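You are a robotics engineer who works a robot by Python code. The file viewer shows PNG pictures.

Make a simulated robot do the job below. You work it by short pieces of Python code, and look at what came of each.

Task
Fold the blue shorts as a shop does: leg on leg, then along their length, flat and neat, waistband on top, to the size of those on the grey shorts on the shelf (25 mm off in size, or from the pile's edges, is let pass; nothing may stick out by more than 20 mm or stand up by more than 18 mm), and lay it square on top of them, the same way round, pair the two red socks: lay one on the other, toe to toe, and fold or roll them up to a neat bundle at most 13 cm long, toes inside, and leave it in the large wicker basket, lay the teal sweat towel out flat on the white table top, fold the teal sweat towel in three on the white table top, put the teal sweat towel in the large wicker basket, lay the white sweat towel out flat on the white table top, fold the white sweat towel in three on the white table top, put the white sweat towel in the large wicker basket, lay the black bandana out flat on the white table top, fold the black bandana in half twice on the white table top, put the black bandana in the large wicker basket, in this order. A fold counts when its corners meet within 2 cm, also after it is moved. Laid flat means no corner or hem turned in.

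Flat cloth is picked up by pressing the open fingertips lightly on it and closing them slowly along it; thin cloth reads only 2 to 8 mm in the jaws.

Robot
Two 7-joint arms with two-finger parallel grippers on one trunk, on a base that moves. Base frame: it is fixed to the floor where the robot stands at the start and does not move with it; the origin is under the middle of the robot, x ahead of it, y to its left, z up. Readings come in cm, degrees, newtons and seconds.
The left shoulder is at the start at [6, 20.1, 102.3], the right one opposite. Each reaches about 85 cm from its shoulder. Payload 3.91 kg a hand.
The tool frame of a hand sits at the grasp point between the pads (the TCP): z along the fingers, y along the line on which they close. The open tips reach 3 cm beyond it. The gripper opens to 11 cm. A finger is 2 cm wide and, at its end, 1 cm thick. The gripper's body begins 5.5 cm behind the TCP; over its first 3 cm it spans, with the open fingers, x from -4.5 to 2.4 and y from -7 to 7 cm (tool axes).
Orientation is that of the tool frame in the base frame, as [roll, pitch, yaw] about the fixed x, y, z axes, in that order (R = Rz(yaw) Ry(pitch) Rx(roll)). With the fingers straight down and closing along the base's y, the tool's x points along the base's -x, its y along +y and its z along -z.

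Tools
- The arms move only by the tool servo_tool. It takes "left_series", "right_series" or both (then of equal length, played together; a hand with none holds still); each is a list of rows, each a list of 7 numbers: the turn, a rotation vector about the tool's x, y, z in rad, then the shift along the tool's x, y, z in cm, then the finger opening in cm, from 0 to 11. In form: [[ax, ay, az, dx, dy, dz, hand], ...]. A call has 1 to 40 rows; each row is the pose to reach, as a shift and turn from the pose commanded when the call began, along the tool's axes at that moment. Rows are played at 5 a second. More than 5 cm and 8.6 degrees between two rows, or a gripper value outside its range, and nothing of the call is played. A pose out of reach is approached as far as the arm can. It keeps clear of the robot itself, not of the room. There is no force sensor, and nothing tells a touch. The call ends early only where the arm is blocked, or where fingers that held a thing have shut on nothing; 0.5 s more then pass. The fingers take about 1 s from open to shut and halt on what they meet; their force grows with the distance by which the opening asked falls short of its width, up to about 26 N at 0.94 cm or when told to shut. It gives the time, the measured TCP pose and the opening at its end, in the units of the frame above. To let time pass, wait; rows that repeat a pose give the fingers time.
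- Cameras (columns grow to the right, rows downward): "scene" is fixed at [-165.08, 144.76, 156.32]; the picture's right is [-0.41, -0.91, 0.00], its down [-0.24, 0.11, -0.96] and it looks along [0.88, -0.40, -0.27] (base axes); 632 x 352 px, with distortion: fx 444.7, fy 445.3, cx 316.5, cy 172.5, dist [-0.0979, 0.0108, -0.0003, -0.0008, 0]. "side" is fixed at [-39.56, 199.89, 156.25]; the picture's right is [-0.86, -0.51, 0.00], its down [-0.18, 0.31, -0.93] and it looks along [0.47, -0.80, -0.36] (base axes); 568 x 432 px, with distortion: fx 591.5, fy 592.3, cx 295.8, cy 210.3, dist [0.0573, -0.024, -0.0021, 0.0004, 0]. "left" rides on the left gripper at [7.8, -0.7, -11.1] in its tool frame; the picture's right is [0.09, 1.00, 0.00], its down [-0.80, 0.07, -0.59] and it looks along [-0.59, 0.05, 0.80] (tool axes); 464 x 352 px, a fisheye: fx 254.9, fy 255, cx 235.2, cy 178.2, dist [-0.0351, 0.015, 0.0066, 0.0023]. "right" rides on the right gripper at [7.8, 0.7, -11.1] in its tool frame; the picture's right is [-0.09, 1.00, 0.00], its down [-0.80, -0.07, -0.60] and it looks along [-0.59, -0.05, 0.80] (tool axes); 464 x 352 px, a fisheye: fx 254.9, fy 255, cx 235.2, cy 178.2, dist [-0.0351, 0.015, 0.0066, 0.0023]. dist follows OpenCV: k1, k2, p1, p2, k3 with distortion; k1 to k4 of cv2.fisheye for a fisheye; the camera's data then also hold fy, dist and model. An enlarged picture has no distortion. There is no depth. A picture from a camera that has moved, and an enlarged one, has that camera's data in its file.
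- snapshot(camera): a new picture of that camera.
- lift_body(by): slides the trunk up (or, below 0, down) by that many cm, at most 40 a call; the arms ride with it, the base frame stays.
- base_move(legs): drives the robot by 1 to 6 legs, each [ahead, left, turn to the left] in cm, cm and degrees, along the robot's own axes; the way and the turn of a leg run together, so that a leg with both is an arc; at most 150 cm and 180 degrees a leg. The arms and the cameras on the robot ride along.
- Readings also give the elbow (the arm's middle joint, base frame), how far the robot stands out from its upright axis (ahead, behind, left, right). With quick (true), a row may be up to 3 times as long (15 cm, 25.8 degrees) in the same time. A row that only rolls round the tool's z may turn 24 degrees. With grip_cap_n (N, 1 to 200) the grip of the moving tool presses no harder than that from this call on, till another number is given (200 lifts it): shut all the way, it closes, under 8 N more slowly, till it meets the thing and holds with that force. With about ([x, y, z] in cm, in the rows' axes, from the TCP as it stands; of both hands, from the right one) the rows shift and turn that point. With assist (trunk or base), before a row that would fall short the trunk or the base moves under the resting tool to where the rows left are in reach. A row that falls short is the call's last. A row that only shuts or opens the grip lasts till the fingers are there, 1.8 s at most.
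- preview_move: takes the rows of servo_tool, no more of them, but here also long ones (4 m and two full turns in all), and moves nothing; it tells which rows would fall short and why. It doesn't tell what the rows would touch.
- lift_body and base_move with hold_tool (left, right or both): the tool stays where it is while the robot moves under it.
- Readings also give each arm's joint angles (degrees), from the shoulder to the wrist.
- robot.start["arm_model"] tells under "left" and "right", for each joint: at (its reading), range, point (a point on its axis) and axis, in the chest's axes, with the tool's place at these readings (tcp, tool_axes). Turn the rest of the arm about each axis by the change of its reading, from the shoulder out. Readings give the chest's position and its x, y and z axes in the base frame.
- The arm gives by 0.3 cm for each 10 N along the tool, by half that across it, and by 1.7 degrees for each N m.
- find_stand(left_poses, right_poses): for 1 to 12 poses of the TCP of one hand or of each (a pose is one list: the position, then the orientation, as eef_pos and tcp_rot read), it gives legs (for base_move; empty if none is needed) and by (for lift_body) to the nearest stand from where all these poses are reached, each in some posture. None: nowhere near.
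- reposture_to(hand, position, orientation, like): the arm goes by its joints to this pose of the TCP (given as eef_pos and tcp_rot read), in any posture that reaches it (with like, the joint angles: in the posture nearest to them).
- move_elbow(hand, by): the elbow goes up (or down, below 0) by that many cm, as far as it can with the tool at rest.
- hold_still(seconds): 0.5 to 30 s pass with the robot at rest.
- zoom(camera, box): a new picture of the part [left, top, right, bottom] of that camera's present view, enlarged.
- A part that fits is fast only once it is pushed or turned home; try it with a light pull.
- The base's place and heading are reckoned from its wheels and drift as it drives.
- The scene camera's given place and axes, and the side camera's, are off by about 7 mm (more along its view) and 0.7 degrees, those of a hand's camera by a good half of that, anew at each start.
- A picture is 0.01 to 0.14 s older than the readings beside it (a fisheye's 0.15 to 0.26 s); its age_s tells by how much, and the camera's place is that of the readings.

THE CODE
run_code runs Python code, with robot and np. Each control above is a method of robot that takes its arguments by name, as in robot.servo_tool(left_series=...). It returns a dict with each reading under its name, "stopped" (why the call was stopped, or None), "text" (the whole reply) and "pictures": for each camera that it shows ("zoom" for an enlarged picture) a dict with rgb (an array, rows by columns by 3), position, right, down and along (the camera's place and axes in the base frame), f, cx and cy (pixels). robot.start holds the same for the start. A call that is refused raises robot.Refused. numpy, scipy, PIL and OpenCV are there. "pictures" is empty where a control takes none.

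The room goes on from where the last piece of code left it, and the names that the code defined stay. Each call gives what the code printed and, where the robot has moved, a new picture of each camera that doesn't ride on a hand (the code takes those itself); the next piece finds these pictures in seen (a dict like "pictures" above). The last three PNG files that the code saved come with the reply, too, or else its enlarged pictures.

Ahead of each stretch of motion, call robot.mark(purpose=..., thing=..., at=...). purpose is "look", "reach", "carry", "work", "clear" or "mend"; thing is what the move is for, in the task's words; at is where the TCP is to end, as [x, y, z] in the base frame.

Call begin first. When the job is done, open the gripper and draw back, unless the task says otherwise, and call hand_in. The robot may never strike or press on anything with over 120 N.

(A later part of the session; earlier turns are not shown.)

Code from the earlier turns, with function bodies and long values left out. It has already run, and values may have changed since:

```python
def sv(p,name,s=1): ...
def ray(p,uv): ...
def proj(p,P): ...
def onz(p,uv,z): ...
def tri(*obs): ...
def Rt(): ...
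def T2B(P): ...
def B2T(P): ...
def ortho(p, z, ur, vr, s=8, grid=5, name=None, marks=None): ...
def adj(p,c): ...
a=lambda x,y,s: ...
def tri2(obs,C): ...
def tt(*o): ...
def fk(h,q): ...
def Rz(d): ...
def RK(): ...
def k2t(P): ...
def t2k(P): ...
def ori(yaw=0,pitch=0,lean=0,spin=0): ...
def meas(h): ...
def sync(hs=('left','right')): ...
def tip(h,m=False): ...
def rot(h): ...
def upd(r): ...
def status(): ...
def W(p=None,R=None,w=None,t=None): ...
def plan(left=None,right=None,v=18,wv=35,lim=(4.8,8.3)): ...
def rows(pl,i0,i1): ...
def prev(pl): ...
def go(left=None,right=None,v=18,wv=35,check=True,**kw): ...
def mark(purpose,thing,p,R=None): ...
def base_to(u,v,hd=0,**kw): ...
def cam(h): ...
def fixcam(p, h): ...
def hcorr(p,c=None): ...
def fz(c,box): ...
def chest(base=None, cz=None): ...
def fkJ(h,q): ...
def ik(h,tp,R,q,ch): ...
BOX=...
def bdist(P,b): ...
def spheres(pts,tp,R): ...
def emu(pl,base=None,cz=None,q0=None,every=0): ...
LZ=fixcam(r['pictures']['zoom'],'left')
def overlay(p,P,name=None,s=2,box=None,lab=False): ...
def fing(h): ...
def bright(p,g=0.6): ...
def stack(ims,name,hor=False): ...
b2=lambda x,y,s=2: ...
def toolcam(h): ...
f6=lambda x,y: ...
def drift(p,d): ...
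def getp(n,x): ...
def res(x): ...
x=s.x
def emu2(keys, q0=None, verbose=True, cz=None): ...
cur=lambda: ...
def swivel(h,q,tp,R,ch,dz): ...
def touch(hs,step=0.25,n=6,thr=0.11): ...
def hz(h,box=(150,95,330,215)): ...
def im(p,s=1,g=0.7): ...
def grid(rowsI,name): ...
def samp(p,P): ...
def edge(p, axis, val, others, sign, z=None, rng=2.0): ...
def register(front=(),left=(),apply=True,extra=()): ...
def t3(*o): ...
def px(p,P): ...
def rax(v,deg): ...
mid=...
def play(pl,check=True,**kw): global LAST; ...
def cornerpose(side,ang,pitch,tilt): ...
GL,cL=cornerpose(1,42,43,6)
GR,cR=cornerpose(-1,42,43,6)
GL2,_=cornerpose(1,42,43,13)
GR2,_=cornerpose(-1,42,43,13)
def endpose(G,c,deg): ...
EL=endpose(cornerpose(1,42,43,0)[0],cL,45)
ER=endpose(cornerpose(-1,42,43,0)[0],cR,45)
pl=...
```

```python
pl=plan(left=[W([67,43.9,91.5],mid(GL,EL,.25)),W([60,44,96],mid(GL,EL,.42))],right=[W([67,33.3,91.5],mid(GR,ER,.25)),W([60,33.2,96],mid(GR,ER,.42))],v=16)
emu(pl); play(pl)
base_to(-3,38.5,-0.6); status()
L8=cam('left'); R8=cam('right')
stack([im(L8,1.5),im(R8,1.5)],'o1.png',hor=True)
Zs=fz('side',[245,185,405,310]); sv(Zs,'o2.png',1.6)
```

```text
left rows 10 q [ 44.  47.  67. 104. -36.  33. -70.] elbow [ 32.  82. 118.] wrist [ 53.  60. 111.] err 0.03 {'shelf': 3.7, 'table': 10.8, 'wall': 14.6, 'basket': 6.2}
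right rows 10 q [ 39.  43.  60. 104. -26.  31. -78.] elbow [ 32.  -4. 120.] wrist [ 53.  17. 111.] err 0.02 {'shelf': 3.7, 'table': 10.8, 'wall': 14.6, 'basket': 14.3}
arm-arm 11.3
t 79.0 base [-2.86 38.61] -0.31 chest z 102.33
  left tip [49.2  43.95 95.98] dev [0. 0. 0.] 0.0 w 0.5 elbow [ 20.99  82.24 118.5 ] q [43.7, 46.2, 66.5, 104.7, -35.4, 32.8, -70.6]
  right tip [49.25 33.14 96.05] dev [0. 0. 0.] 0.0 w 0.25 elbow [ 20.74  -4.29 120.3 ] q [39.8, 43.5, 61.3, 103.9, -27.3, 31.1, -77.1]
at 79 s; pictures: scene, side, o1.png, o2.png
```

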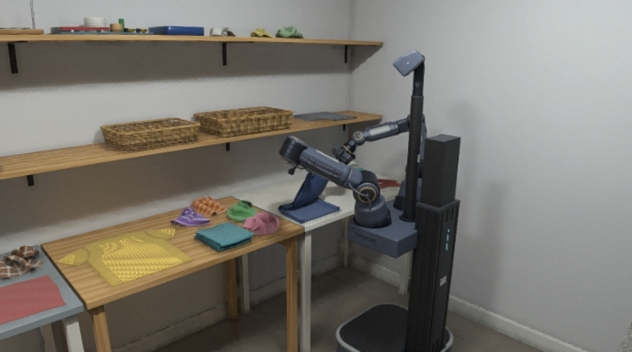

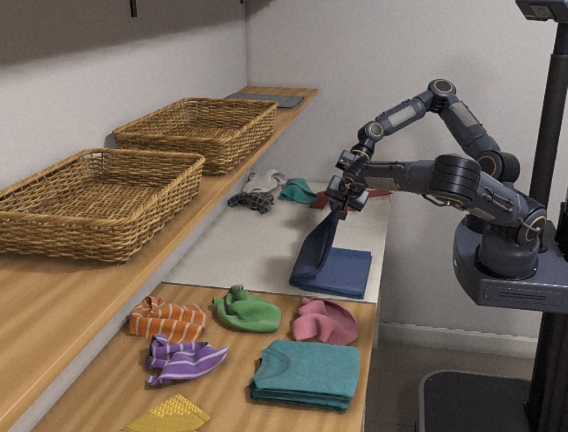

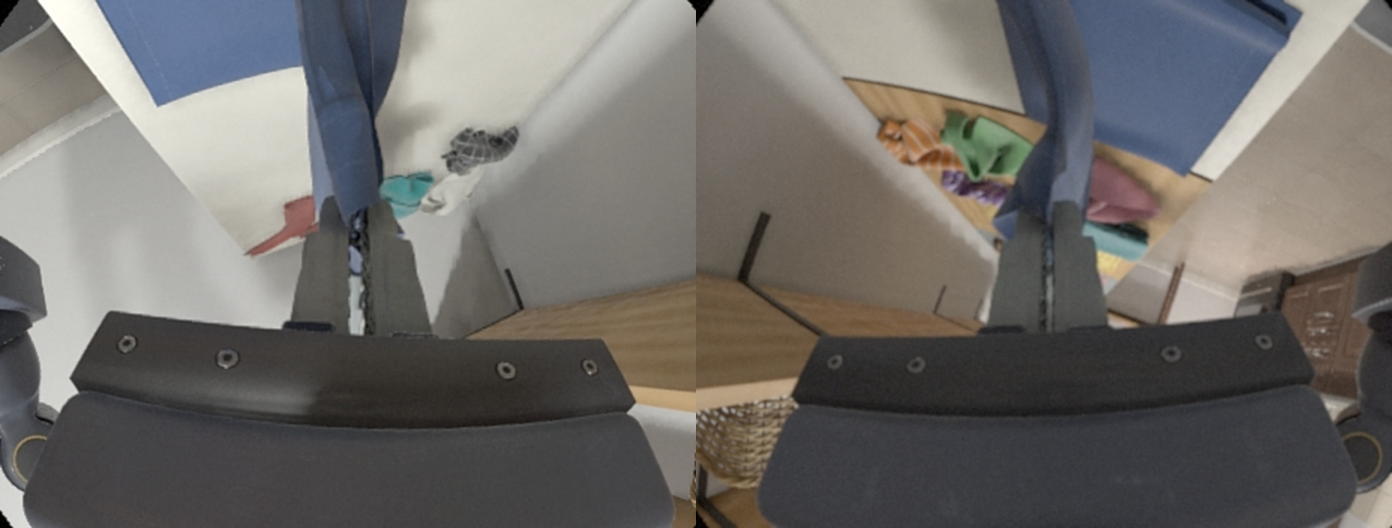

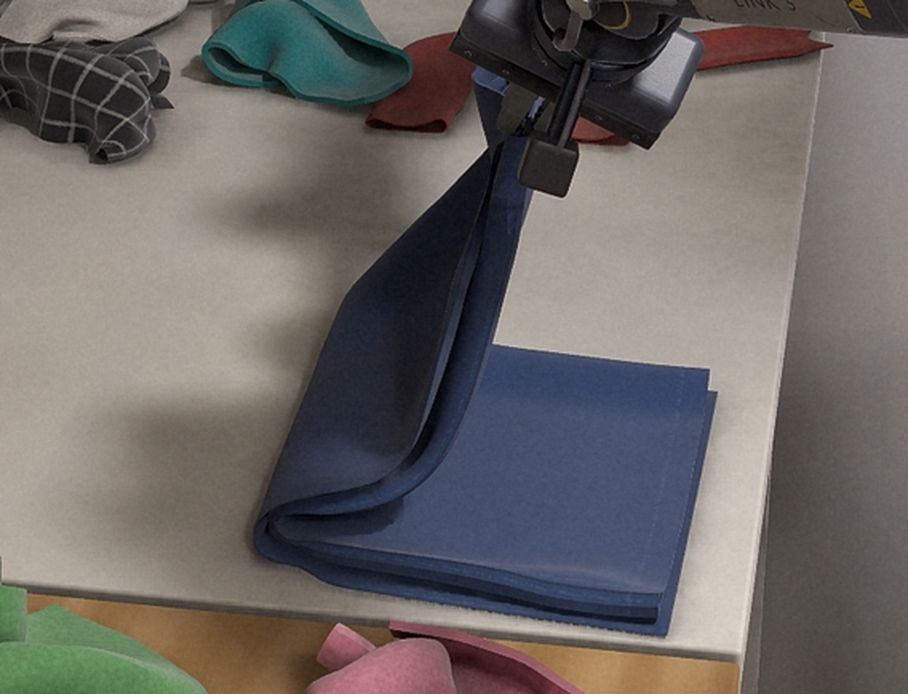

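```python
print(edge(L8,0,35.9,[10,20,30,40],1).T); print(edge(R8,0,35.9,[35,45,50,58],1).T); print(edge(R8,1,60.7,[37,38,72,80,90],-1).T)
pl=plan(left=[W([41.5,44,89],mid(GL,EL,.7)),W([35.5,44,80.5],EL)],right=[W([41.5,33.2,89],mid(GR,ER,.7)),W([35.5,33.2,80.5],ER)],v=14)
emu(pl); play(pl); status()
L8=cam('left'); R8=cam('right')
stack([im(L8,1.5),im(R8,1.5)],'o1.png',hor=True)
Zs=fz('side',[275,215,415,315]); sv(Zs,'o2.png',1.6)
sv(fz('scene',[260,180,370,240]),'o3.png',1.6)
```

```text
[[10.   20.   30.   40.  ]
 [34.95 35.2  35.35 35.55]
 [ 1.57  6.61 12.33 26.8 ]]
[[35.   45.   50.   58.  ]
 [35.75 35.95 36.   36.15]
 [10.22  9.9   9.55  8.1 ]]
[[37.   38.   72.   80.   90.  ]
 [61.35 61.3  60.7  60.5  60.45]
 [ 7.54  7.52  5.74  5.1   3.96]]
left rows 13 q [  57.   67.   64.  123.  -66.   35. -129.] elbow [ 20.  87. 106.] wrist [34. 61. 97.] err 0.03 {'table': 6.5}
right rows 13 q [  52.   63.   59.  122.  -61.   29. -132.] elbow [ 21. -10. 108.] wrist [34. 17. 97.] err 0.03 {'table': 6.5}
arm-arm 13.8
t 82.5 base [-2.87 38.61] -0.31 chest z 102.33
  left tip [35.54 44.   80.48] dev [ 0.04 -0.   -0.02] 0.22 w 0.5 elbow [ 20.59  87.24 106.2 ] q [56.2, 66.5, 63.3, 122.8, -65.5, 33.8, -129.0]
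  right tip [35.47 33.26 80.48] dev [-0.03  0.06 -0.02] 0.25 w 0.25 elbow [ 21.25  -9.54 108.4 ] q [52.4, 63.3, 59.1, 122.5, -60.3, 29.0, -132.2]
at 83 s; pictures: scene, side, o1.png, o2.png, o3.png
```

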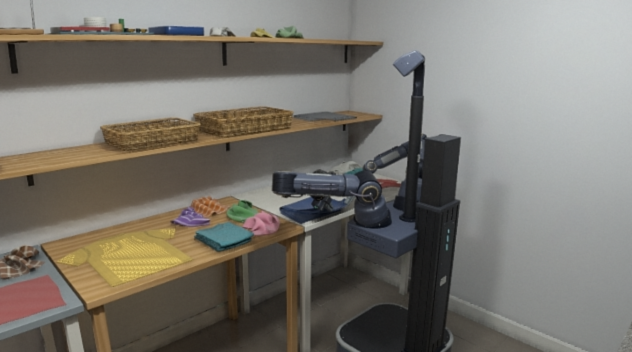

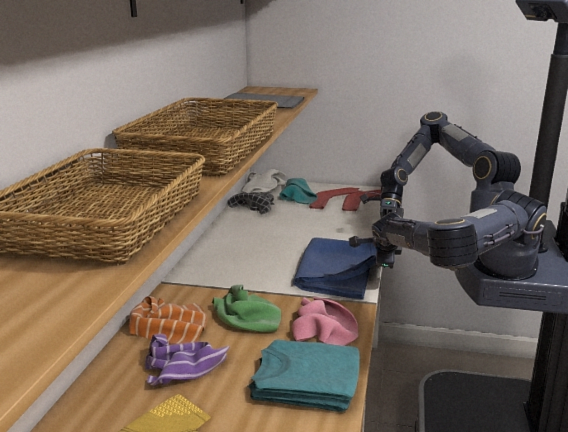

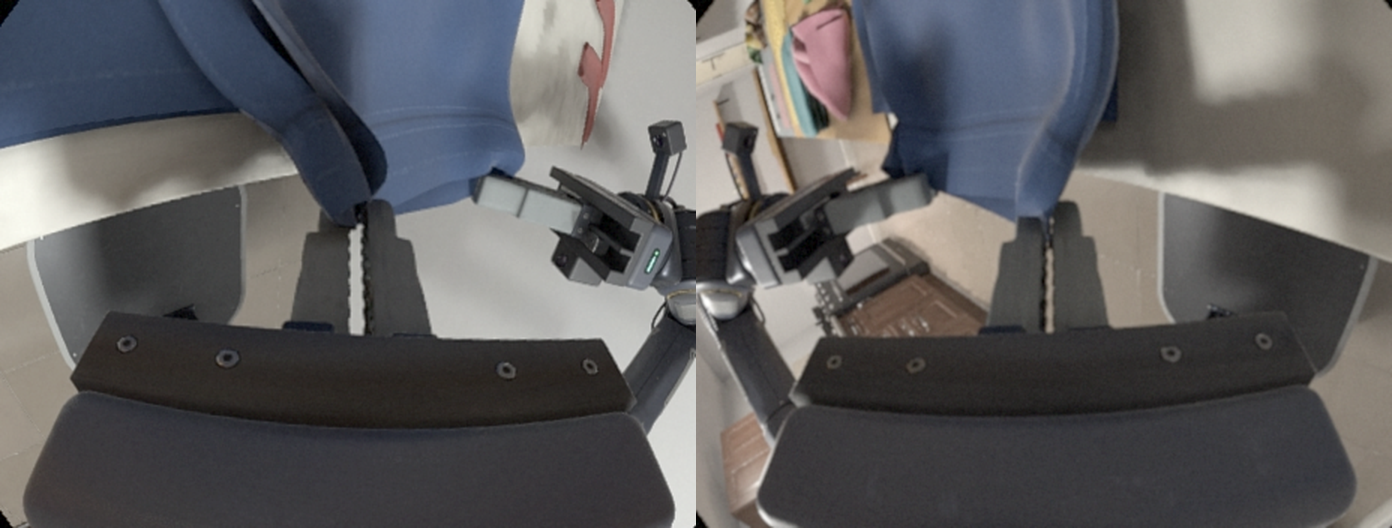

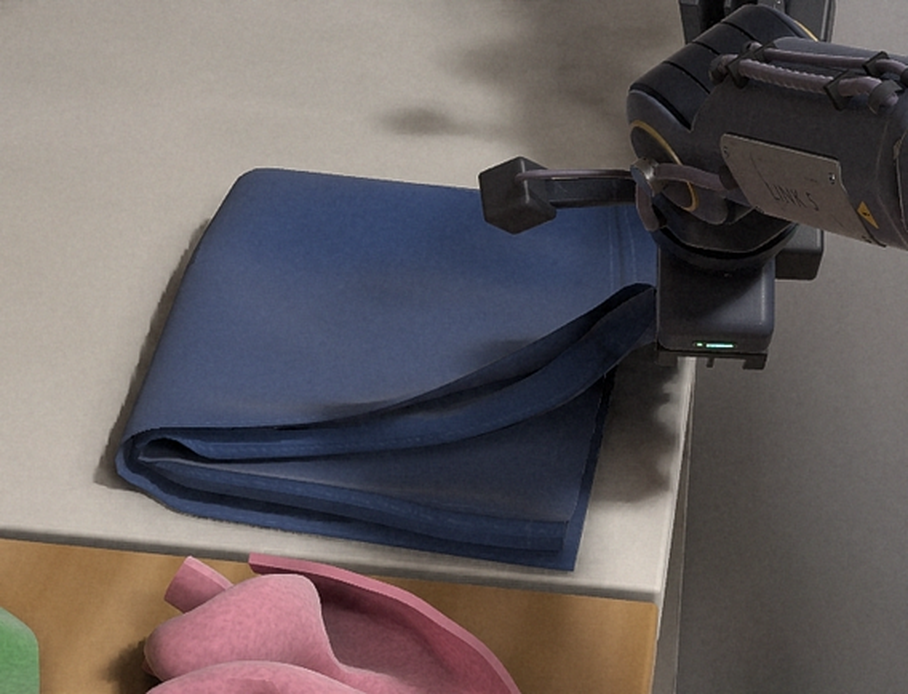

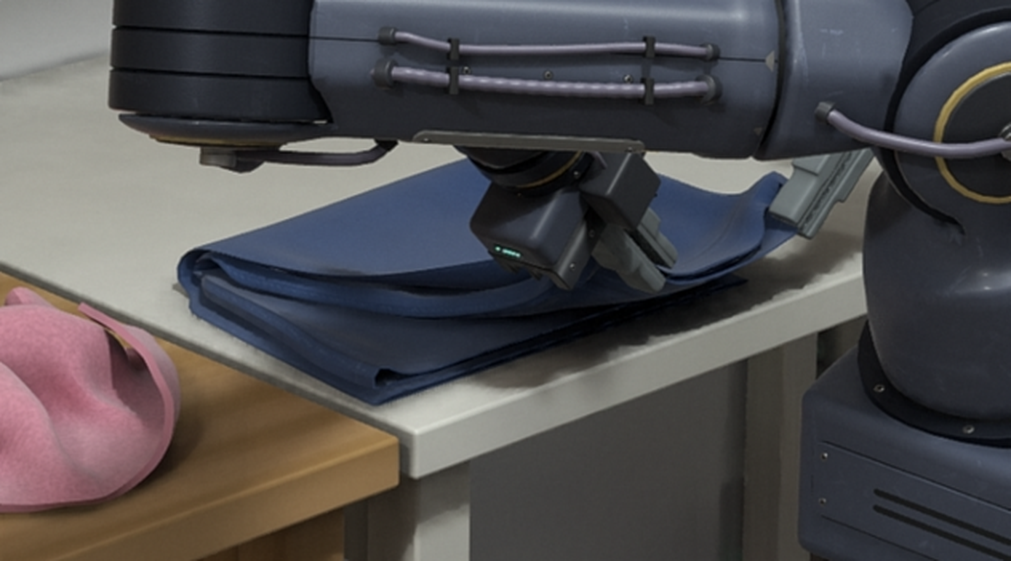

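```python
Zc=fz('scene',[260,180,370,240])
print('fold left',t3((Zs,b2(116,465,1.6)),(Zc,b2(177,270,1.6))))
print('fold left top',t3((Zs,b2(135,431,1.6)),(Zc,b2(197,250,1.6))))
print('hem corner',t3((Zs,b2(575,570,1.6)),(Zc,b2(372,404,1.6))))
print('fold edge',B2T(onz(Zs,[b2(205,238,1.6),b2(160,355,1.6),b2(240,175,1.6)],78)))
print('waist edge mid', t3((L8,b2(440,198,1.5)),(R8,b2(975-696,203,1.5))))
print('waist seam', B2T(onz(Zs,[b2(622,230,1.6),b2(620,270,1.6)],79.5)))
```

```text
fold left (array([59.95, 56.45, 77.23]), [0.03, 0.03])
fold left top (array([59.3, 55.5, 78.4]), [0.02, 0.02])
hem corner (array([39.77, 60.14, 76.25]), [0.03, 0.03])
fold edge [[59.9  34.39 78.  ]
 [59.73 47.23 78.  ]
 [59.47 26.63 78.  ]]
waist edge mid (array([35.51, 38.29, 80.94]), [0.0, 0.0])
waist seam [[39.95 32.88 79.5 ]
 [39.71 37.38 79.5 ]]
at 83 s; pictures: 154_zoom.png
```

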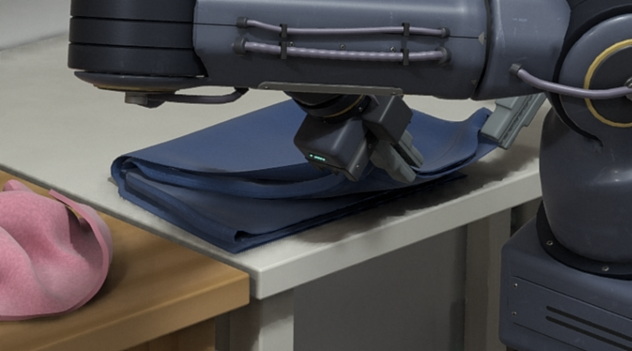

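```python
pl=plan(left=[W([33.2,44.2,78.6],t=0.8),W(t=0.2),W([33.2,45.2,78.6],w=3,t=0.6),W([33.2,51,81],t=0.6)],right=[W([33.2,33,78.6],t=0.8),W(t=0.2),W([33.2,32,78.6],w=3,t=0.6),W([33.2,26,81],t=0.6)],v=12)
emu(pl)
mark('work','blue shorts',[33.2,44.2,78.6],EL)
play(pl); status()
L8=cam('left'); R8=cam('right')
stack([im(L8,1.5),im(R8,1.5)],'o1.png',hor=True)
Zs=fz('side',[275,215,415,315]); sv(Zs,'o2.png',1.6)
Zc=fz('scene',[260,180,370,240]); sv(Zc,'o3.png',1.6)
```

```text
left rows 13 q [  73.   66.   70.  125.  -57.   42. -145.] elbow [ 12.  91. 105.] wrist [32. 68. 98.] err 0.04 {'table': 5.6}
right rows 13 q [  70.   63.   67.  125.  -53.   39. -147.] elbow [ 13. -14. 107.] wrist [32.  9. 98.] err 0.04 {'table': 5.6}
arm-arm 13.8
t 85.7 base [-2.87 38.61] -0.31 chest z 102.33
  left tip [33.2  51.03 80.99] dev [-0.    0.03 -0.01] 0.29 w 3.04 elbow [ 12.37  90.91 105.1 ] q [73.0, 66.0, 70.7, 124.6, -57.4, 43.0, -144.5]
  right tip [33.18 25.98 80.96] dev [-0.02 -0.02 -0.04] 0.31 w 2.95 elbow [ 12.95 -13.69 107.5 ] q [70.2, 62.2, 66.9, 124.8, -53.3, 38.4, -147.2]
at 86 s; pictures: scene, side, o1.png, o2.png, o3.png
```

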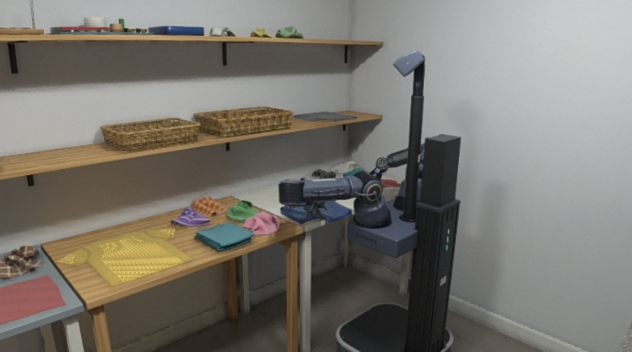

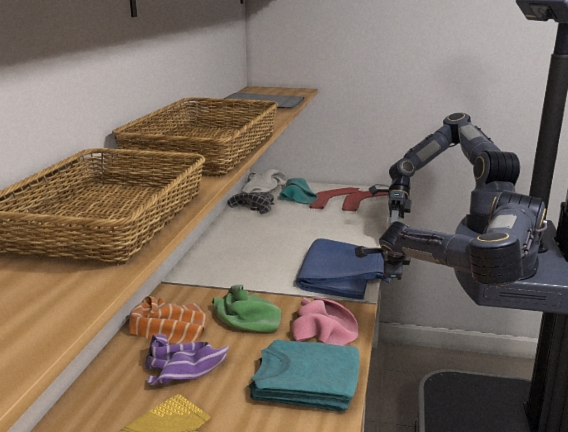

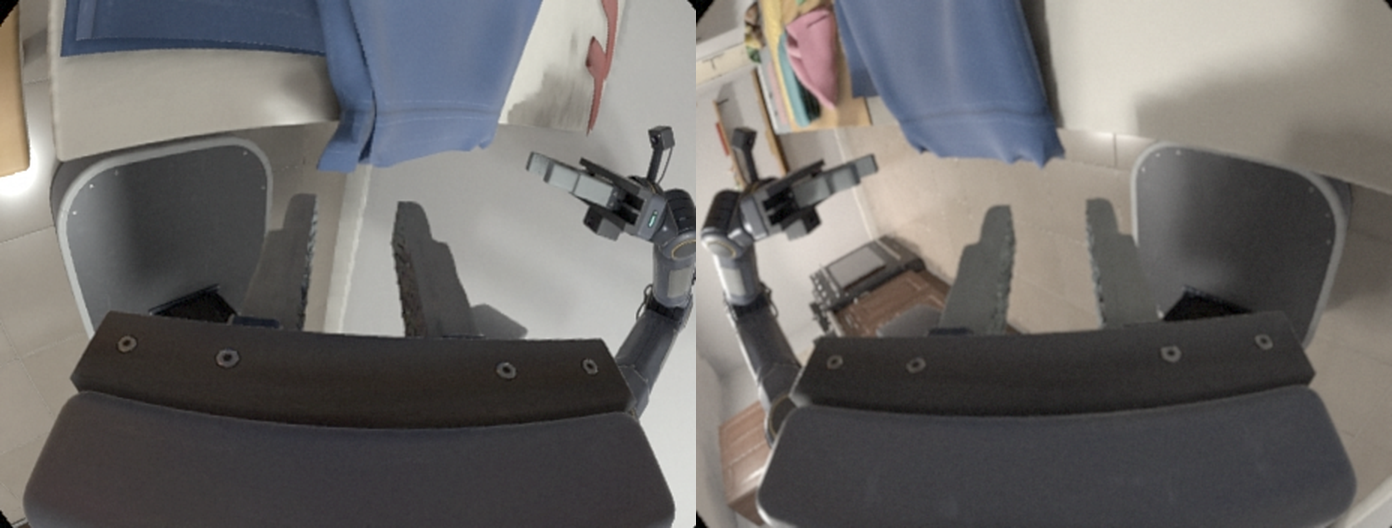

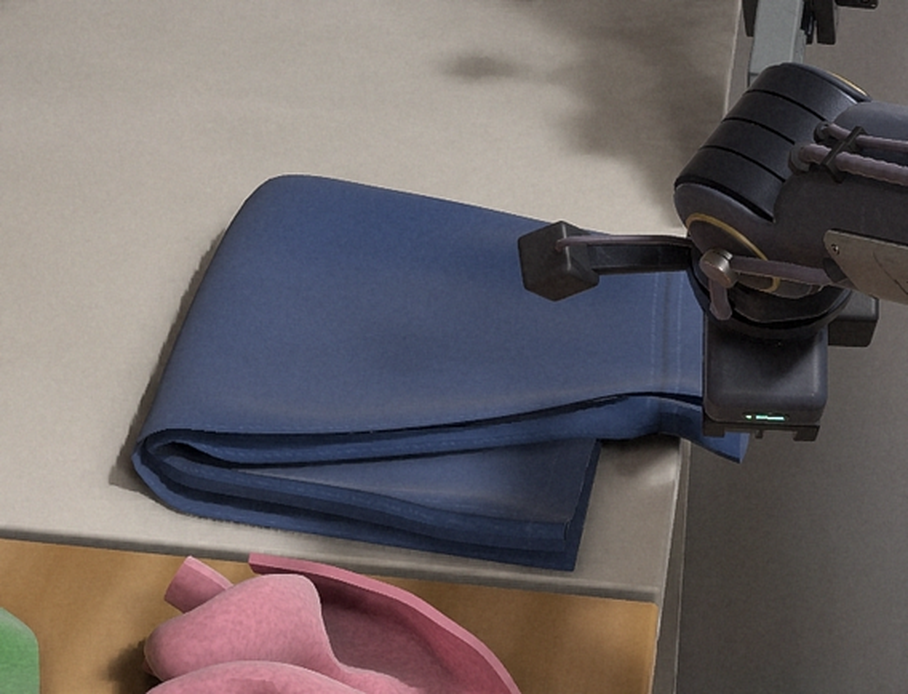

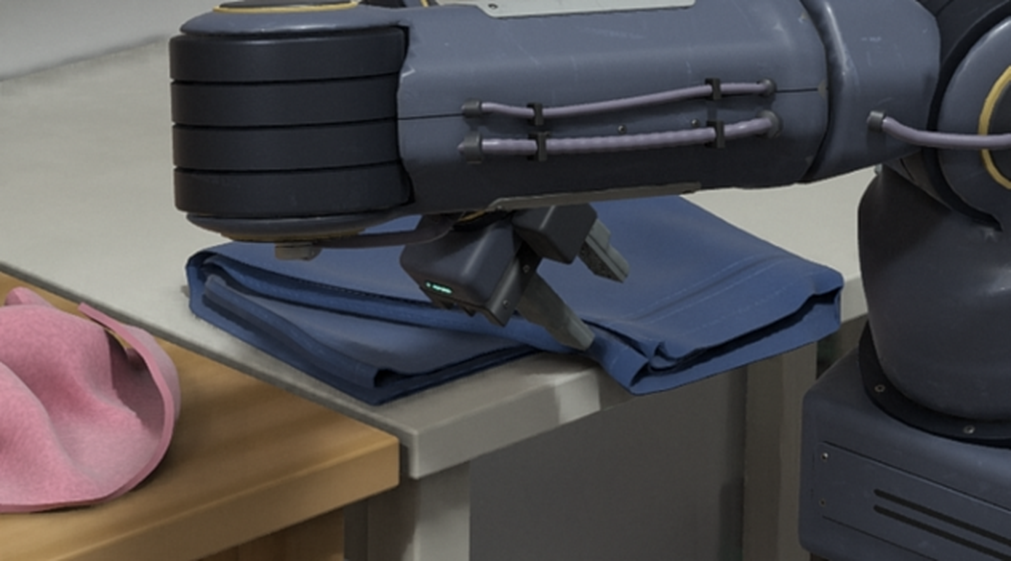

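```python
register([np.array([[20,35.2,9],[30,35.35,9],[40,35.55,9],[35,35.75,9],[45,35.95,9],[50,36,9],[58,36.15,9]])],[np.array([[37,61.2,9],[72,60.7,9],[80,60.5,9]])])
def HU(side,pitch,lean=20):   # closing along u, camera outward
    return rax([0,1,0],-pitch)@ori(-90*side,lean,0,0)
print(HU(1,0).T)
pl=plan(left=[W([40,54,87],mid(EL,HU(1,-5),.45),5),W([55,53,85],HU(1,-5),6)],right=[W([40,28,87],mid(ER,HU(-1,-5),.45),5),W([55,33,85],HU(-1,-5),6)],v=20,wv=45)
emu(pl)
mark('reach','blue shorts',[56.5,53,77],HU(1,-5))
play(pl); status()
L9=cam('left'); R9=cam('right')
stack([im(L9,1.5),im(R9,1.5)],'o1.png',hor=True)
stack([ortho(bright(L9),77.6,(28,66),(22,66),s=14,grid=2),ortho(bright(R9),77.6,(28,66),(22,66),s=14,grid=2)],'o3.png',hor=True)
LZc=drift(hcorr(LZ),x[24:27])
ortho(bright(LZc),116.8,(64,100),(-20,24),s=20,grid=2,name='o2.png')
```

```text
delta [ 0.99 -1.39] 1.19 res [-0.1  -0.16 -0.16  0.14  0.13  0.08  0.06 -0.14  0.09  0.05 -0.03]
[[-0.    0.94 -0.34]
 [ 1.    0.    0.  ]
 [ 0.   -0.34 -0.94]]
left rows 14 q [ 24.  60.  45.  67. -39.  73. -69.] elbow [ 30.  74. 114.] wrist [ 57.  61. 107.] err 0.04 {'shelf': 6.3, 'table': 8.5, 'basket': 8.0}
right rows 14 q [  9.  61.  36.  67. -34.  66. -60.] elbow [ 33.   7. 116.] wrist [ 57.  25. 107.] err 0.05 {'shelf': 6.3, 'table': 8.2, 'basket': 13.6}
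arm-arm 19.0
t 89.1 base [-2.7  37.15] 0.88 chest z 102.37
  left tip [54.94 53.   84.95] dev [-0.06  0.   -0.05] 0.19 w 5.83 elbow [ 29.38  74.49 114.4 ] q [23.8, 59.7, 45.5, 67.9, -39.9, 72.8, -68.3]
  right tip [54.97 32.98 84.98] dev [-0.03 -0.02 -0.02] 0.03 w 5.86 elbow [ 32.75   7.01 116.4 ] q [9.5, 60.4, 36.1, 68.3, -33.2, 65.6, -59.7]
at 89 s; pictures: scene, side, o1.png, o3.png, o2.png
```

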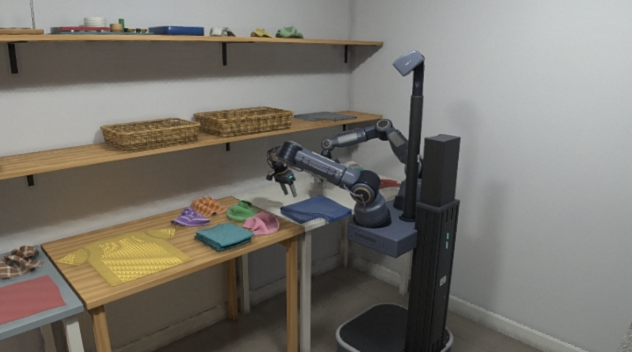

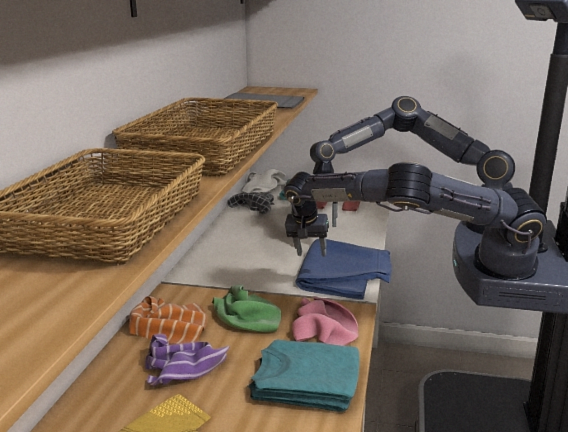

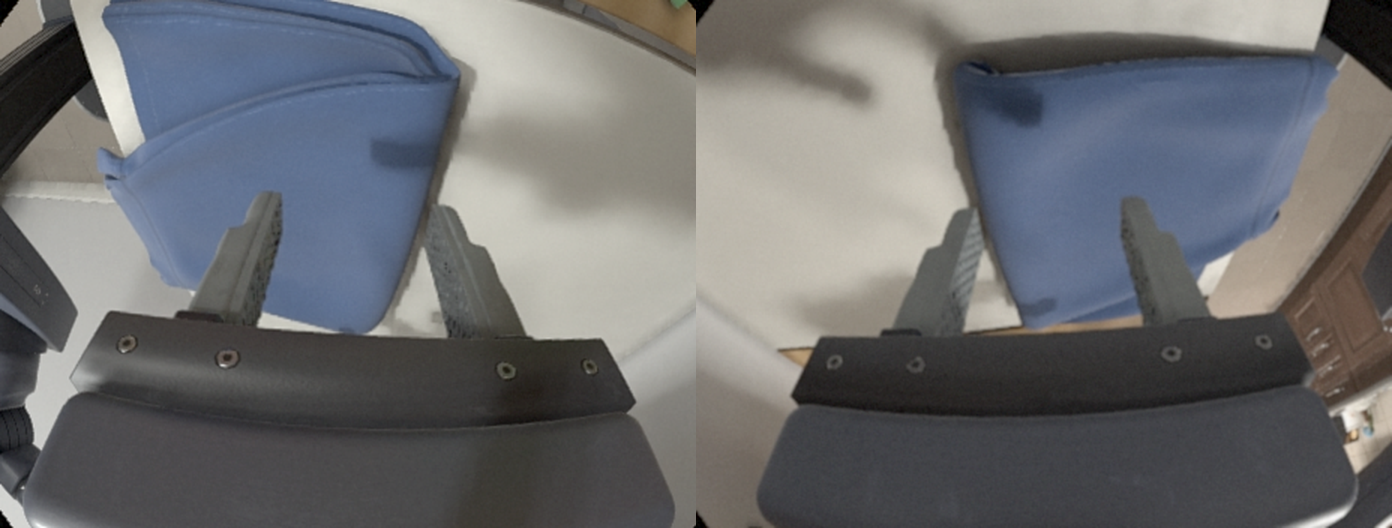

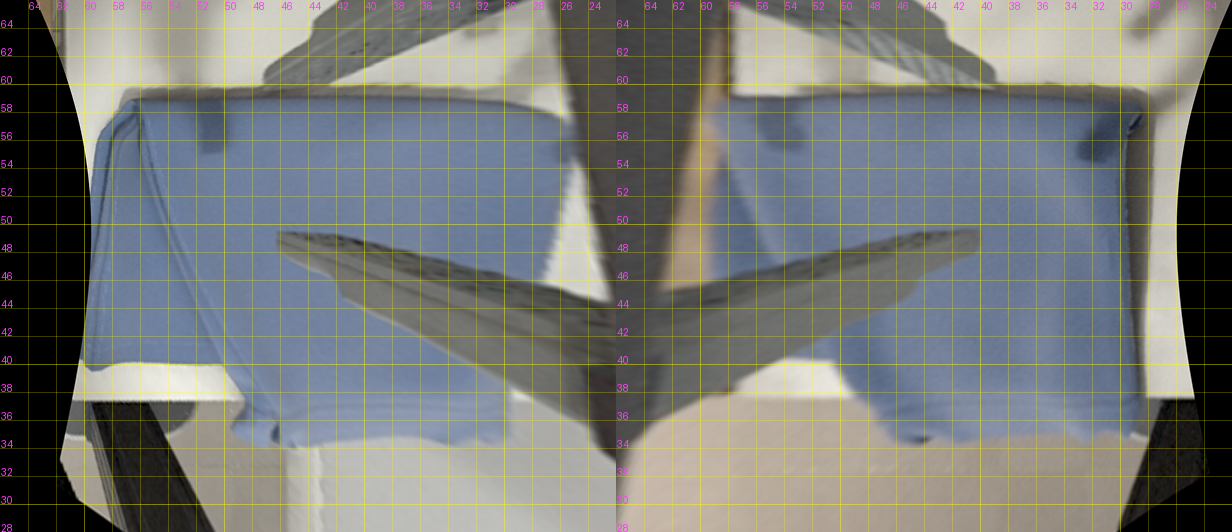

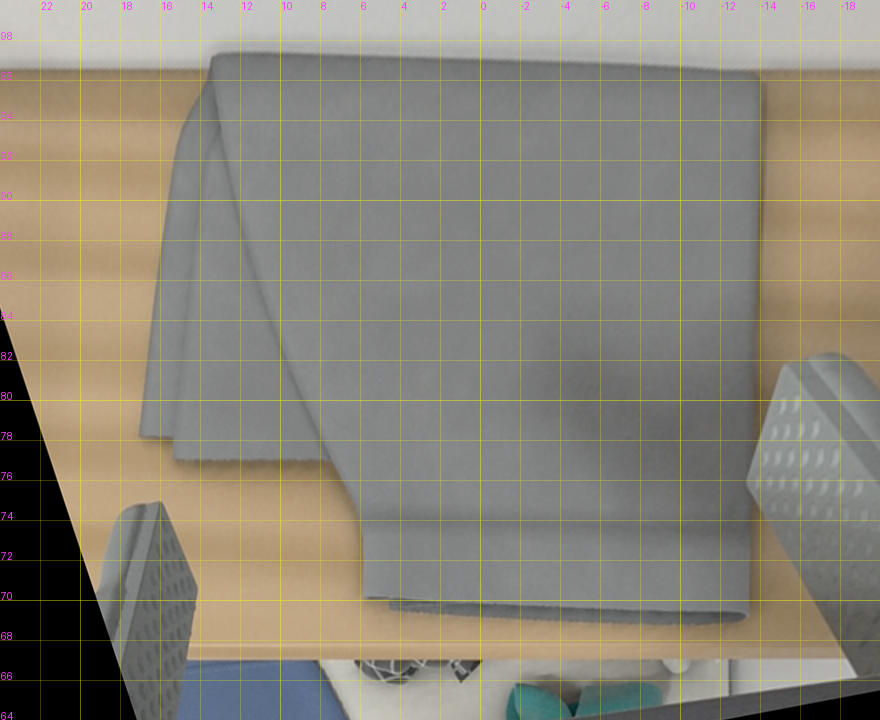

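```python
pl=plan(left=[W([56.9,52.3,80],HU(1,-9),5.6),W([56.9,52.3,77.3],t=0.7)],right=[W([56.9,33.2,80],HU(-1,-9),5.6),W([56.9,33.2,77.3],t=0.7)],v=10)
emu(pl); play(pl); status()
touch(['left','right'],step=0.22,n=4,thr=0.1)
stack([im(hz('left',(110,50,370,220)),1.1),im(hz('right',(110,50,370,220)),1.1)],'o1.png',hor=True)
sv(fz('side',[275,235,365,305]),'o2.png',1.5)
```

```text
left rows 9 q [ 21.  72.  42.  56. -42.  74. -72.] elbow [ 33.  72. 108.] wrist [60. 60. 99.] err 0.04 {'shelf': 6.2, 'table': 8.2, 'basket': 8.2}
right rows 9 q [  9.  73.  34.  56. -34.  68. -64.] elbow [ 36.   9. 110.] wrist [60. 25. 99.] err 0.05 {'shelf': 6.2, 'table': 8.2, 'basket': 13.7}
arm-arm 18.1
t 91.4 base [-2.68 37.16] 0.88 chest z 102.33
  left tip [56.96 52.31 77.25] dev [ 0.06  0.01 -0.05] 0.2 w 5.53 elbow [ 32.68  71.88 108.6 ] q [20.6, 71.5, 41.5, 56.1, -41.0, 74.0, -72.3]
  right tip [56.98 33.2  77.32] dev [ 0.08 -0.    0.02] 0.12 w 5.56 elbow [ 35.54   9.07 110.  ] q [9.2, 72.7, 34.6, 56.8, -34.7, 67.5, -63.8]
left cmd z 77.08 dev [-0.01  0.05  0.02]
right cmd z 77.08 dev [0.03 0.01 0.04]
left cmd z 76.86 dev [0.01 0.   0.06]
right cmd z 76.86 dev [-0.01  0.02  0.08]
right cmd z 76.64 dev [0.01 0.01 0.24]
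at 93 s; pictures: scene, side, o1.png, o2.png
```

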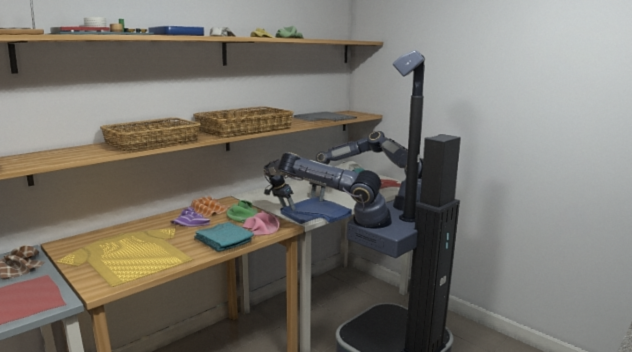

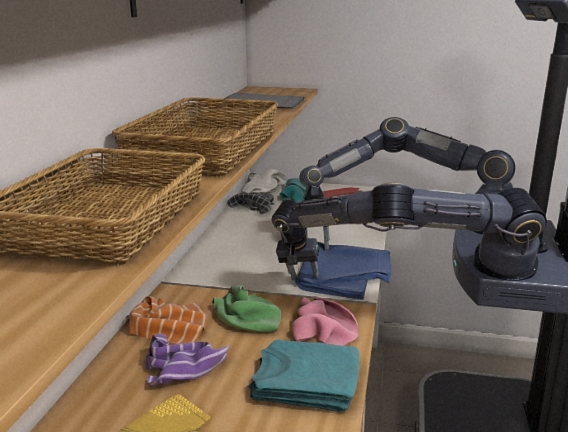

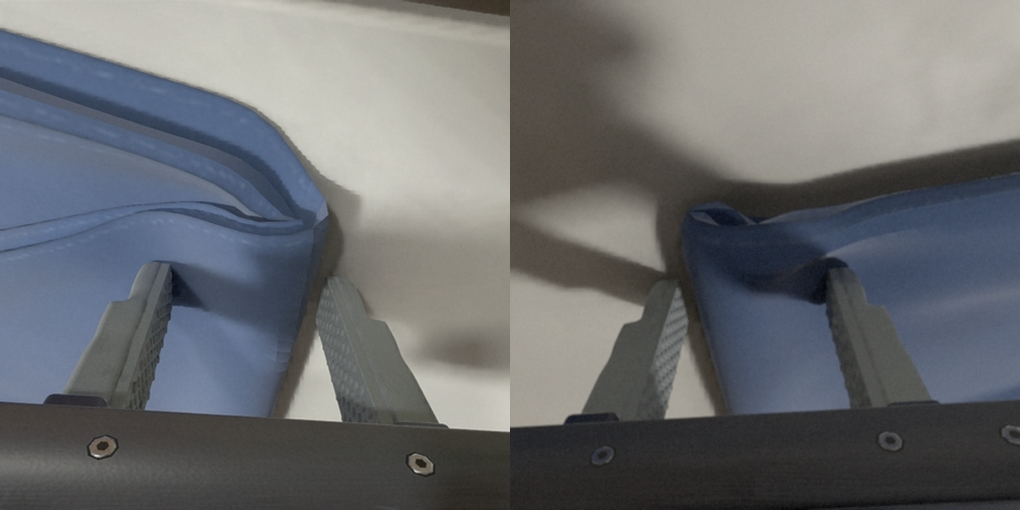

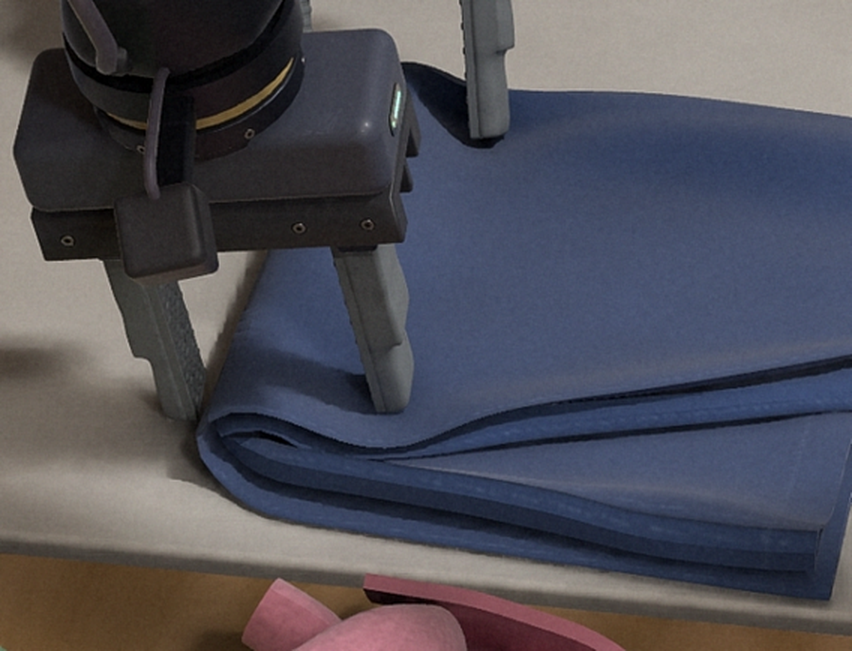

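```python
mark('work','blue shorts',[54.7,52.3,77],HU(1,-12))
pl=plan(left=[W([56.6,52.3,76.72],HU(1,-10),4.9,t=0.4),W([54.8,52.3,76.95],HU(1,-14),1.0,t=1.4),W(w=0,t=0.4)],
        right=[W([56.6,33.2,76.7],HU(-1,-10),4.9,t=0.4),W([54.8,33.2,76.95],HU(-1,-14),1.0,t=1.4),W(w=0,t=0.4)])
play(pl); status()
stack([im(hz('left',(110,50,370,220)),1.1),im(hz('right',(110,50,370,220)),1.1)],'o1.png',hor=True)
sv(fz('side',[275,235,365,305]),'o2.png',1.5)
```

```text
t 97.1 base [-2.68 37.16] 0.88 chest z 102.34
  left tip [54.79 52.28 76.99] dev [-0.01 -0.02  0.04] 0.25 w 1.42 elbow [ 32.65  72.1  108.5 ] q [20.9, 71.5, 40.8, 57.3, -39.2, 77.0, -70.7]
  right tip [54.88 33.27 77.32] dev [0.08 0.07 0.37] 0.13 w 0.97 elbow [ 35.64   9.04 109.8 ] q [9.3, 73.0, 34.5, 57.1, -32.6, 71.3, -63.0]
at 97 s; pictures: scene, side, o1.png, o2.png
```

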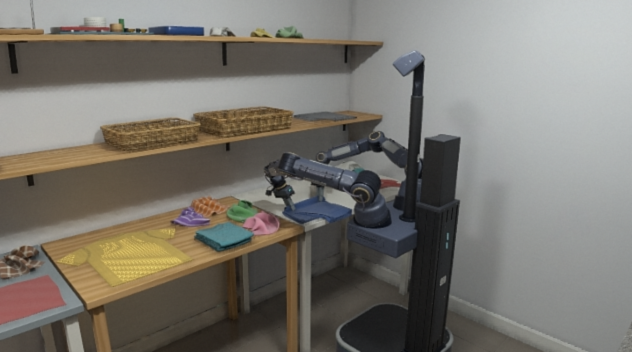

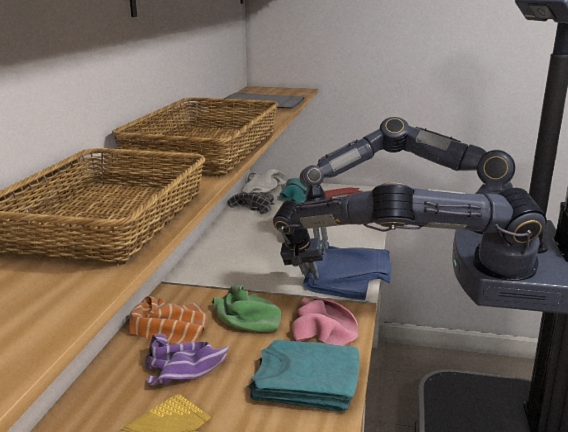

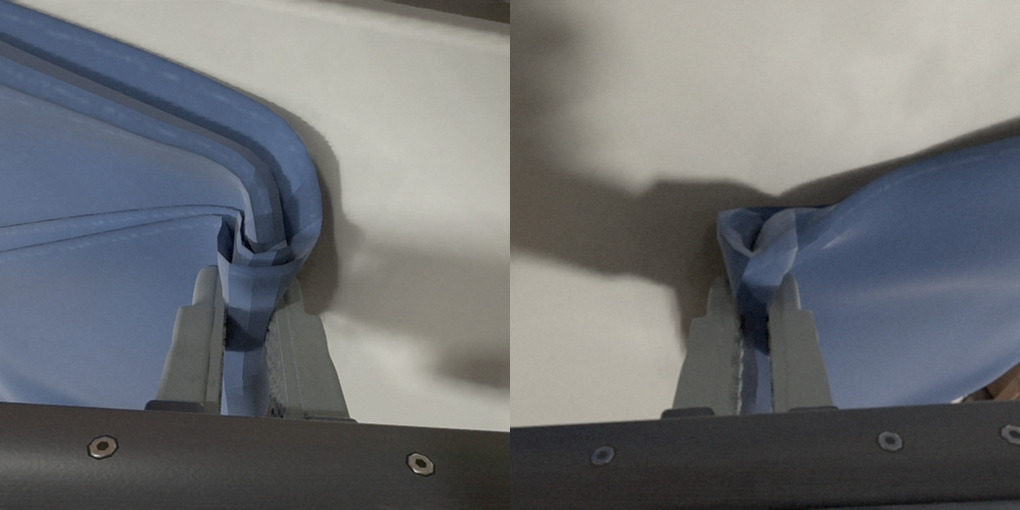

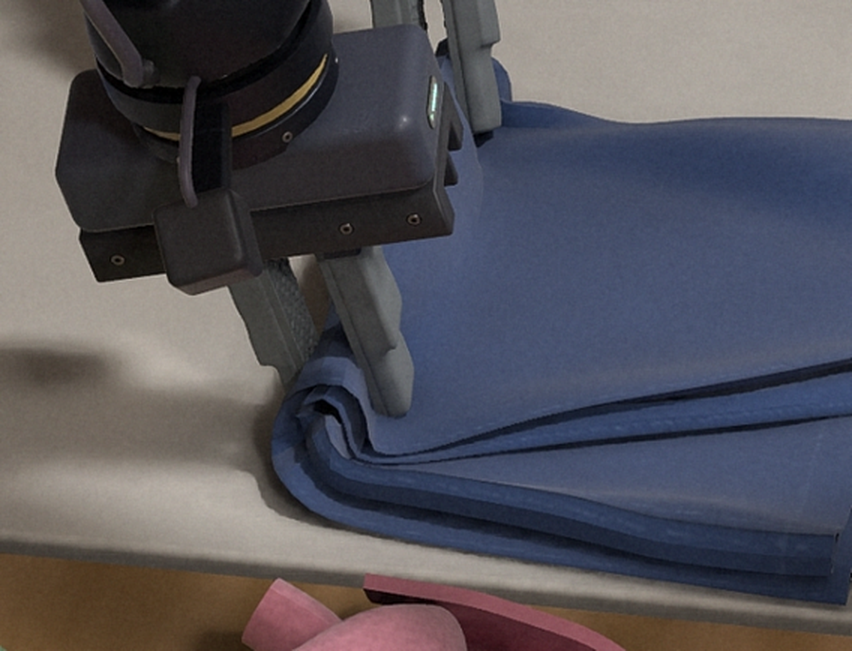

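```python
mark('carry','blue shorts',[94,9.5,119.5],HU(1,28))
pl=plan(left=[W([53,52.3,82],HU(1,-8)),W([45,52.3,95],HU(1,5)),W([42,52.3,107],HU(1,15))],right=[W([53,33.2,82],HU(-1,-8)),W([45,33.2,95],HU(-1,5)),W([42,33.2,107],HU(-1,15))],v=14)
emu(pl); play(pl)
upd(robot.lift_body(by=12)); sync(); status()
stack([im(cam('left'),1.5),im(cam('right'),1.5)],'o1.png',hor=True)
sv(fz('side',[270,60,470,260]),'o2.png',1.5)
```

```text
left rows 14 q [ 48.  14.  70.  99. -19.  63. -70.] elbow [  8.  74. 131.] wrist [ 36.  60. 128.] err 0.03 {'shelf': 8.7, 'table': 8.4, 'basket': 10.8}
right rows 14 q [ 15.  18.  51.  99. -25.  60. -50.] elbow [ 14.   3. 132.] wrist [ 36.  25. 128.] err 0.02 {'shelf': 8.7, 'table': 8.4}
arm-arm 18.1
t 102.5 base [-2.68 37.16] 0.88 chest z 114.34
  left tip [ 41.98  52.29 118.87] dev [0. 0. 0.] 0.0 w 1.39 elbow [  8.47  74.76 142.7 ] q [49.1, 15.3, 71.9, 99.2, -20.8, 63.7, -68.5]
  right tip [ 41.99  33.32 118.89] dev [0. 0. 0.] 0.0 w 0.84 elbow [ 13.94   3.43 143.6 ] q [15.6, 18.2, 52.3, 98.9, -25.7, 59.4, -49.4]
at 103 s; pictures: scene, side, o1.png, o2.png
```

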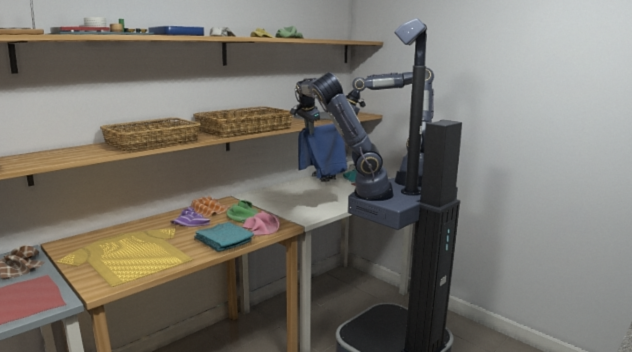

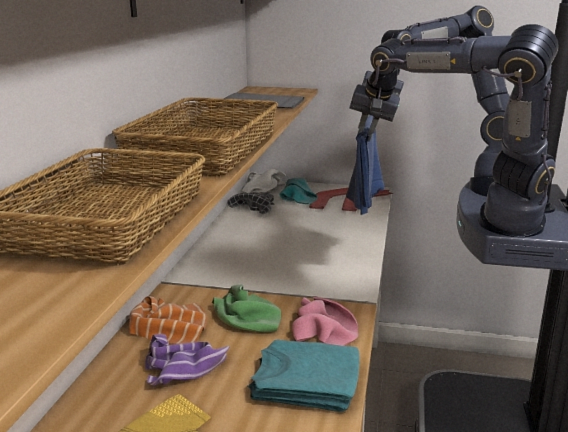

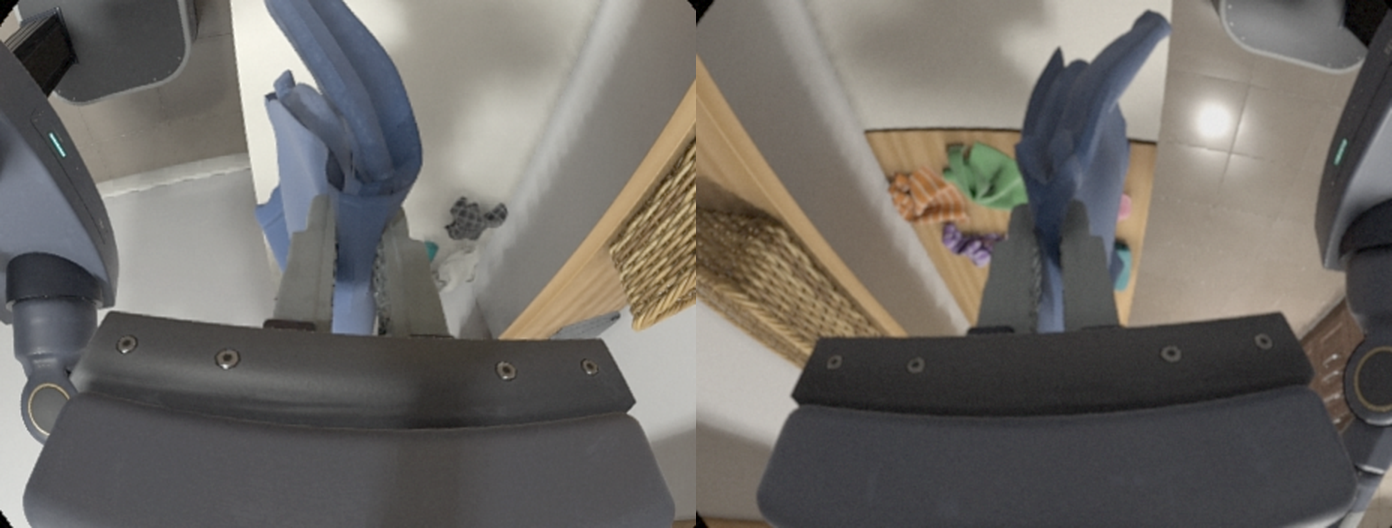

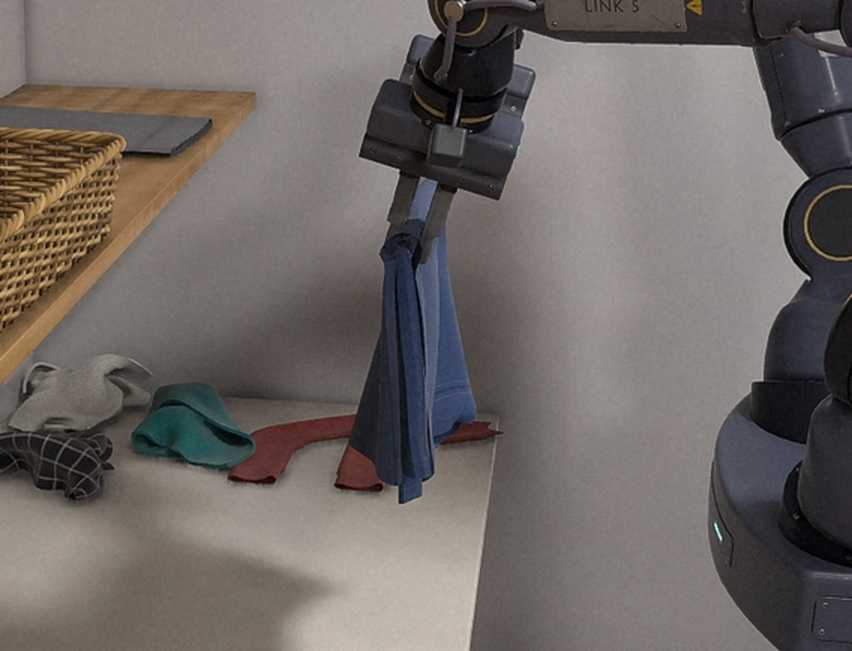

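```python
BOX['rwall']=([-99,-60,0],[120,-37,250]); BOX['wall']=([97.3,-99,0],[120,250,250])
b0=[-2.68,37.16,0.88]
def two(u,dv,z,p): return dict(left=([u,52.3+dv,z],HU(1,p)),right=([u,33.25+dv,z],HU(-1,p)))
for bs in([20,9,0],[20,12,0]):
    d=bs[1]-b0[1]
    ks=[(b0,cur()),(b0,two(42,-42.8-d,141,45)),(bs,two(64.7,-42.8,141,45)),(bs,two(73,-42.8,138,52)),(bs,two(80,-42.8,131.5,48)),(bs,two(86,-42.8,125,38)),(bs,two(92,-42.8,118.6,25))]
    emu2(ks); print()
```

```text
[-2.68, 37.16, 0.88] aa 18.0 err 0.0 {} [ 11.  70. 145.] [ -3.  10. 147.] [  9.  14.  71.  80. -47.  69. -42.] [ 33. -14.  38.  84.   9.  65. -98.]
  [20, 9, 0] aa 18.1 err 0.0 {'upper': 6.5} [ 33.  42. 145.] [ 20. -19. 147.] [ 11.  13.  71.  81. -46.  69. -42.] [ 33. -13.  40.  83.   8.  64. -98.]
  [20, 9, 0] aa 18.1 err 0.0 {'upper': 6.1} [ 38.  42. 143.] [ 25. -22. 146.] [ 10.  21.  66.  82. -58.  57. -42.] [ 33.  -1.  45.  85.  -2.  48. -96.]
  [20, 9, 0] aa 18.1 err 0.0 {'upper': 6.6, 'rwall': 4.3} [ 44.  41. 140.] [ 34. -26. 144.] [  7.  33.  60.  78. -63.  55. -44.] [ 27.  15.  44.  80. -19.  45. -87.]
  [20, 9, 0] aa 18.1 err 0.0 {'upper': 7.4, 'rwall': 3.9} [ 50.  38. 136.] [ 43. -26. 140.] [  4.  46.  57.  63. -61.  61. -52.] [ 18.  31.  39.  66. -26.  54. -84.]
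  [20, 9, 0] aa 18.1 err 0.0 {'shelf': 7.6, 'wall': 2.7, 'rwall': 4.5, 'basket': 7.2} [ 56.  31. 130.] [ 52. -22. 133.] [ -6.  64.  55.  30. -58.  76. -67.] [  8.  52.  34.  35. -30.  75. -87.]

  [-2.68, 37.16, 0.88] aa 18.0 err 0.0 {} [ 13.  68. 145.] [ -3.  10. 147.] [ -1.  18.  67.  78. -52.  72. -37.] [  35.  -14.   34.   82.   13.   67. -104.]
  [20, 12, 0] aa 18.1 err 0.0 {'upper': 6.5} [ 36.  43. 145.] [ 20. -15. 147.] [  0.  17.  67.  79. -52.  72. -37.] [  35.  -13.   36.   82.   12.   67. -104.]
  [20, 12, 0] aa 18.1 err 0.0 {'upper': 6.1} [ 40.  43. 143.] [ 25. -19. 146.] [  2.  24.  62.  80. -62.  60. -38.] [  35.   -2.   41.   83.    4.   50. -104.]
  [20, 12, 0] aa 18.1 err 0.0 {'upper': 6.6, 'rwall': 7.3} [ 45.  42. 140.] [ 33. -23. 144.] [  2.  35.  58.  75. -66.  56. -40.] [ 29.  14.  41.  79. -12.  46. -95.]
  [20, 12, 0] aa 18.1 err 0.0 {'upper': 7.4, 'rwall': 6.6} [ 51.  39. 136.] [ 42. -24. 140.] [ -1.  48.  56.  60. -63.  62. -50.] [ 20.  30.  36.  64. -21.  55. -90.]
  [20, 12, 0] aa 18.1 err 0.0 {'shelf': 7.6, 'wall': 2.7, 'rwall': 7.1, 'basket': 6.6} [ 56.  31. 129.] [ 52. -19. 133.] [-11.  66.  55.  25. -60.  77. -67.] [  9.  52.  31.  32. -25.  76. -92.]
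at 103 s; pictures: none, as the robot has not moved
```

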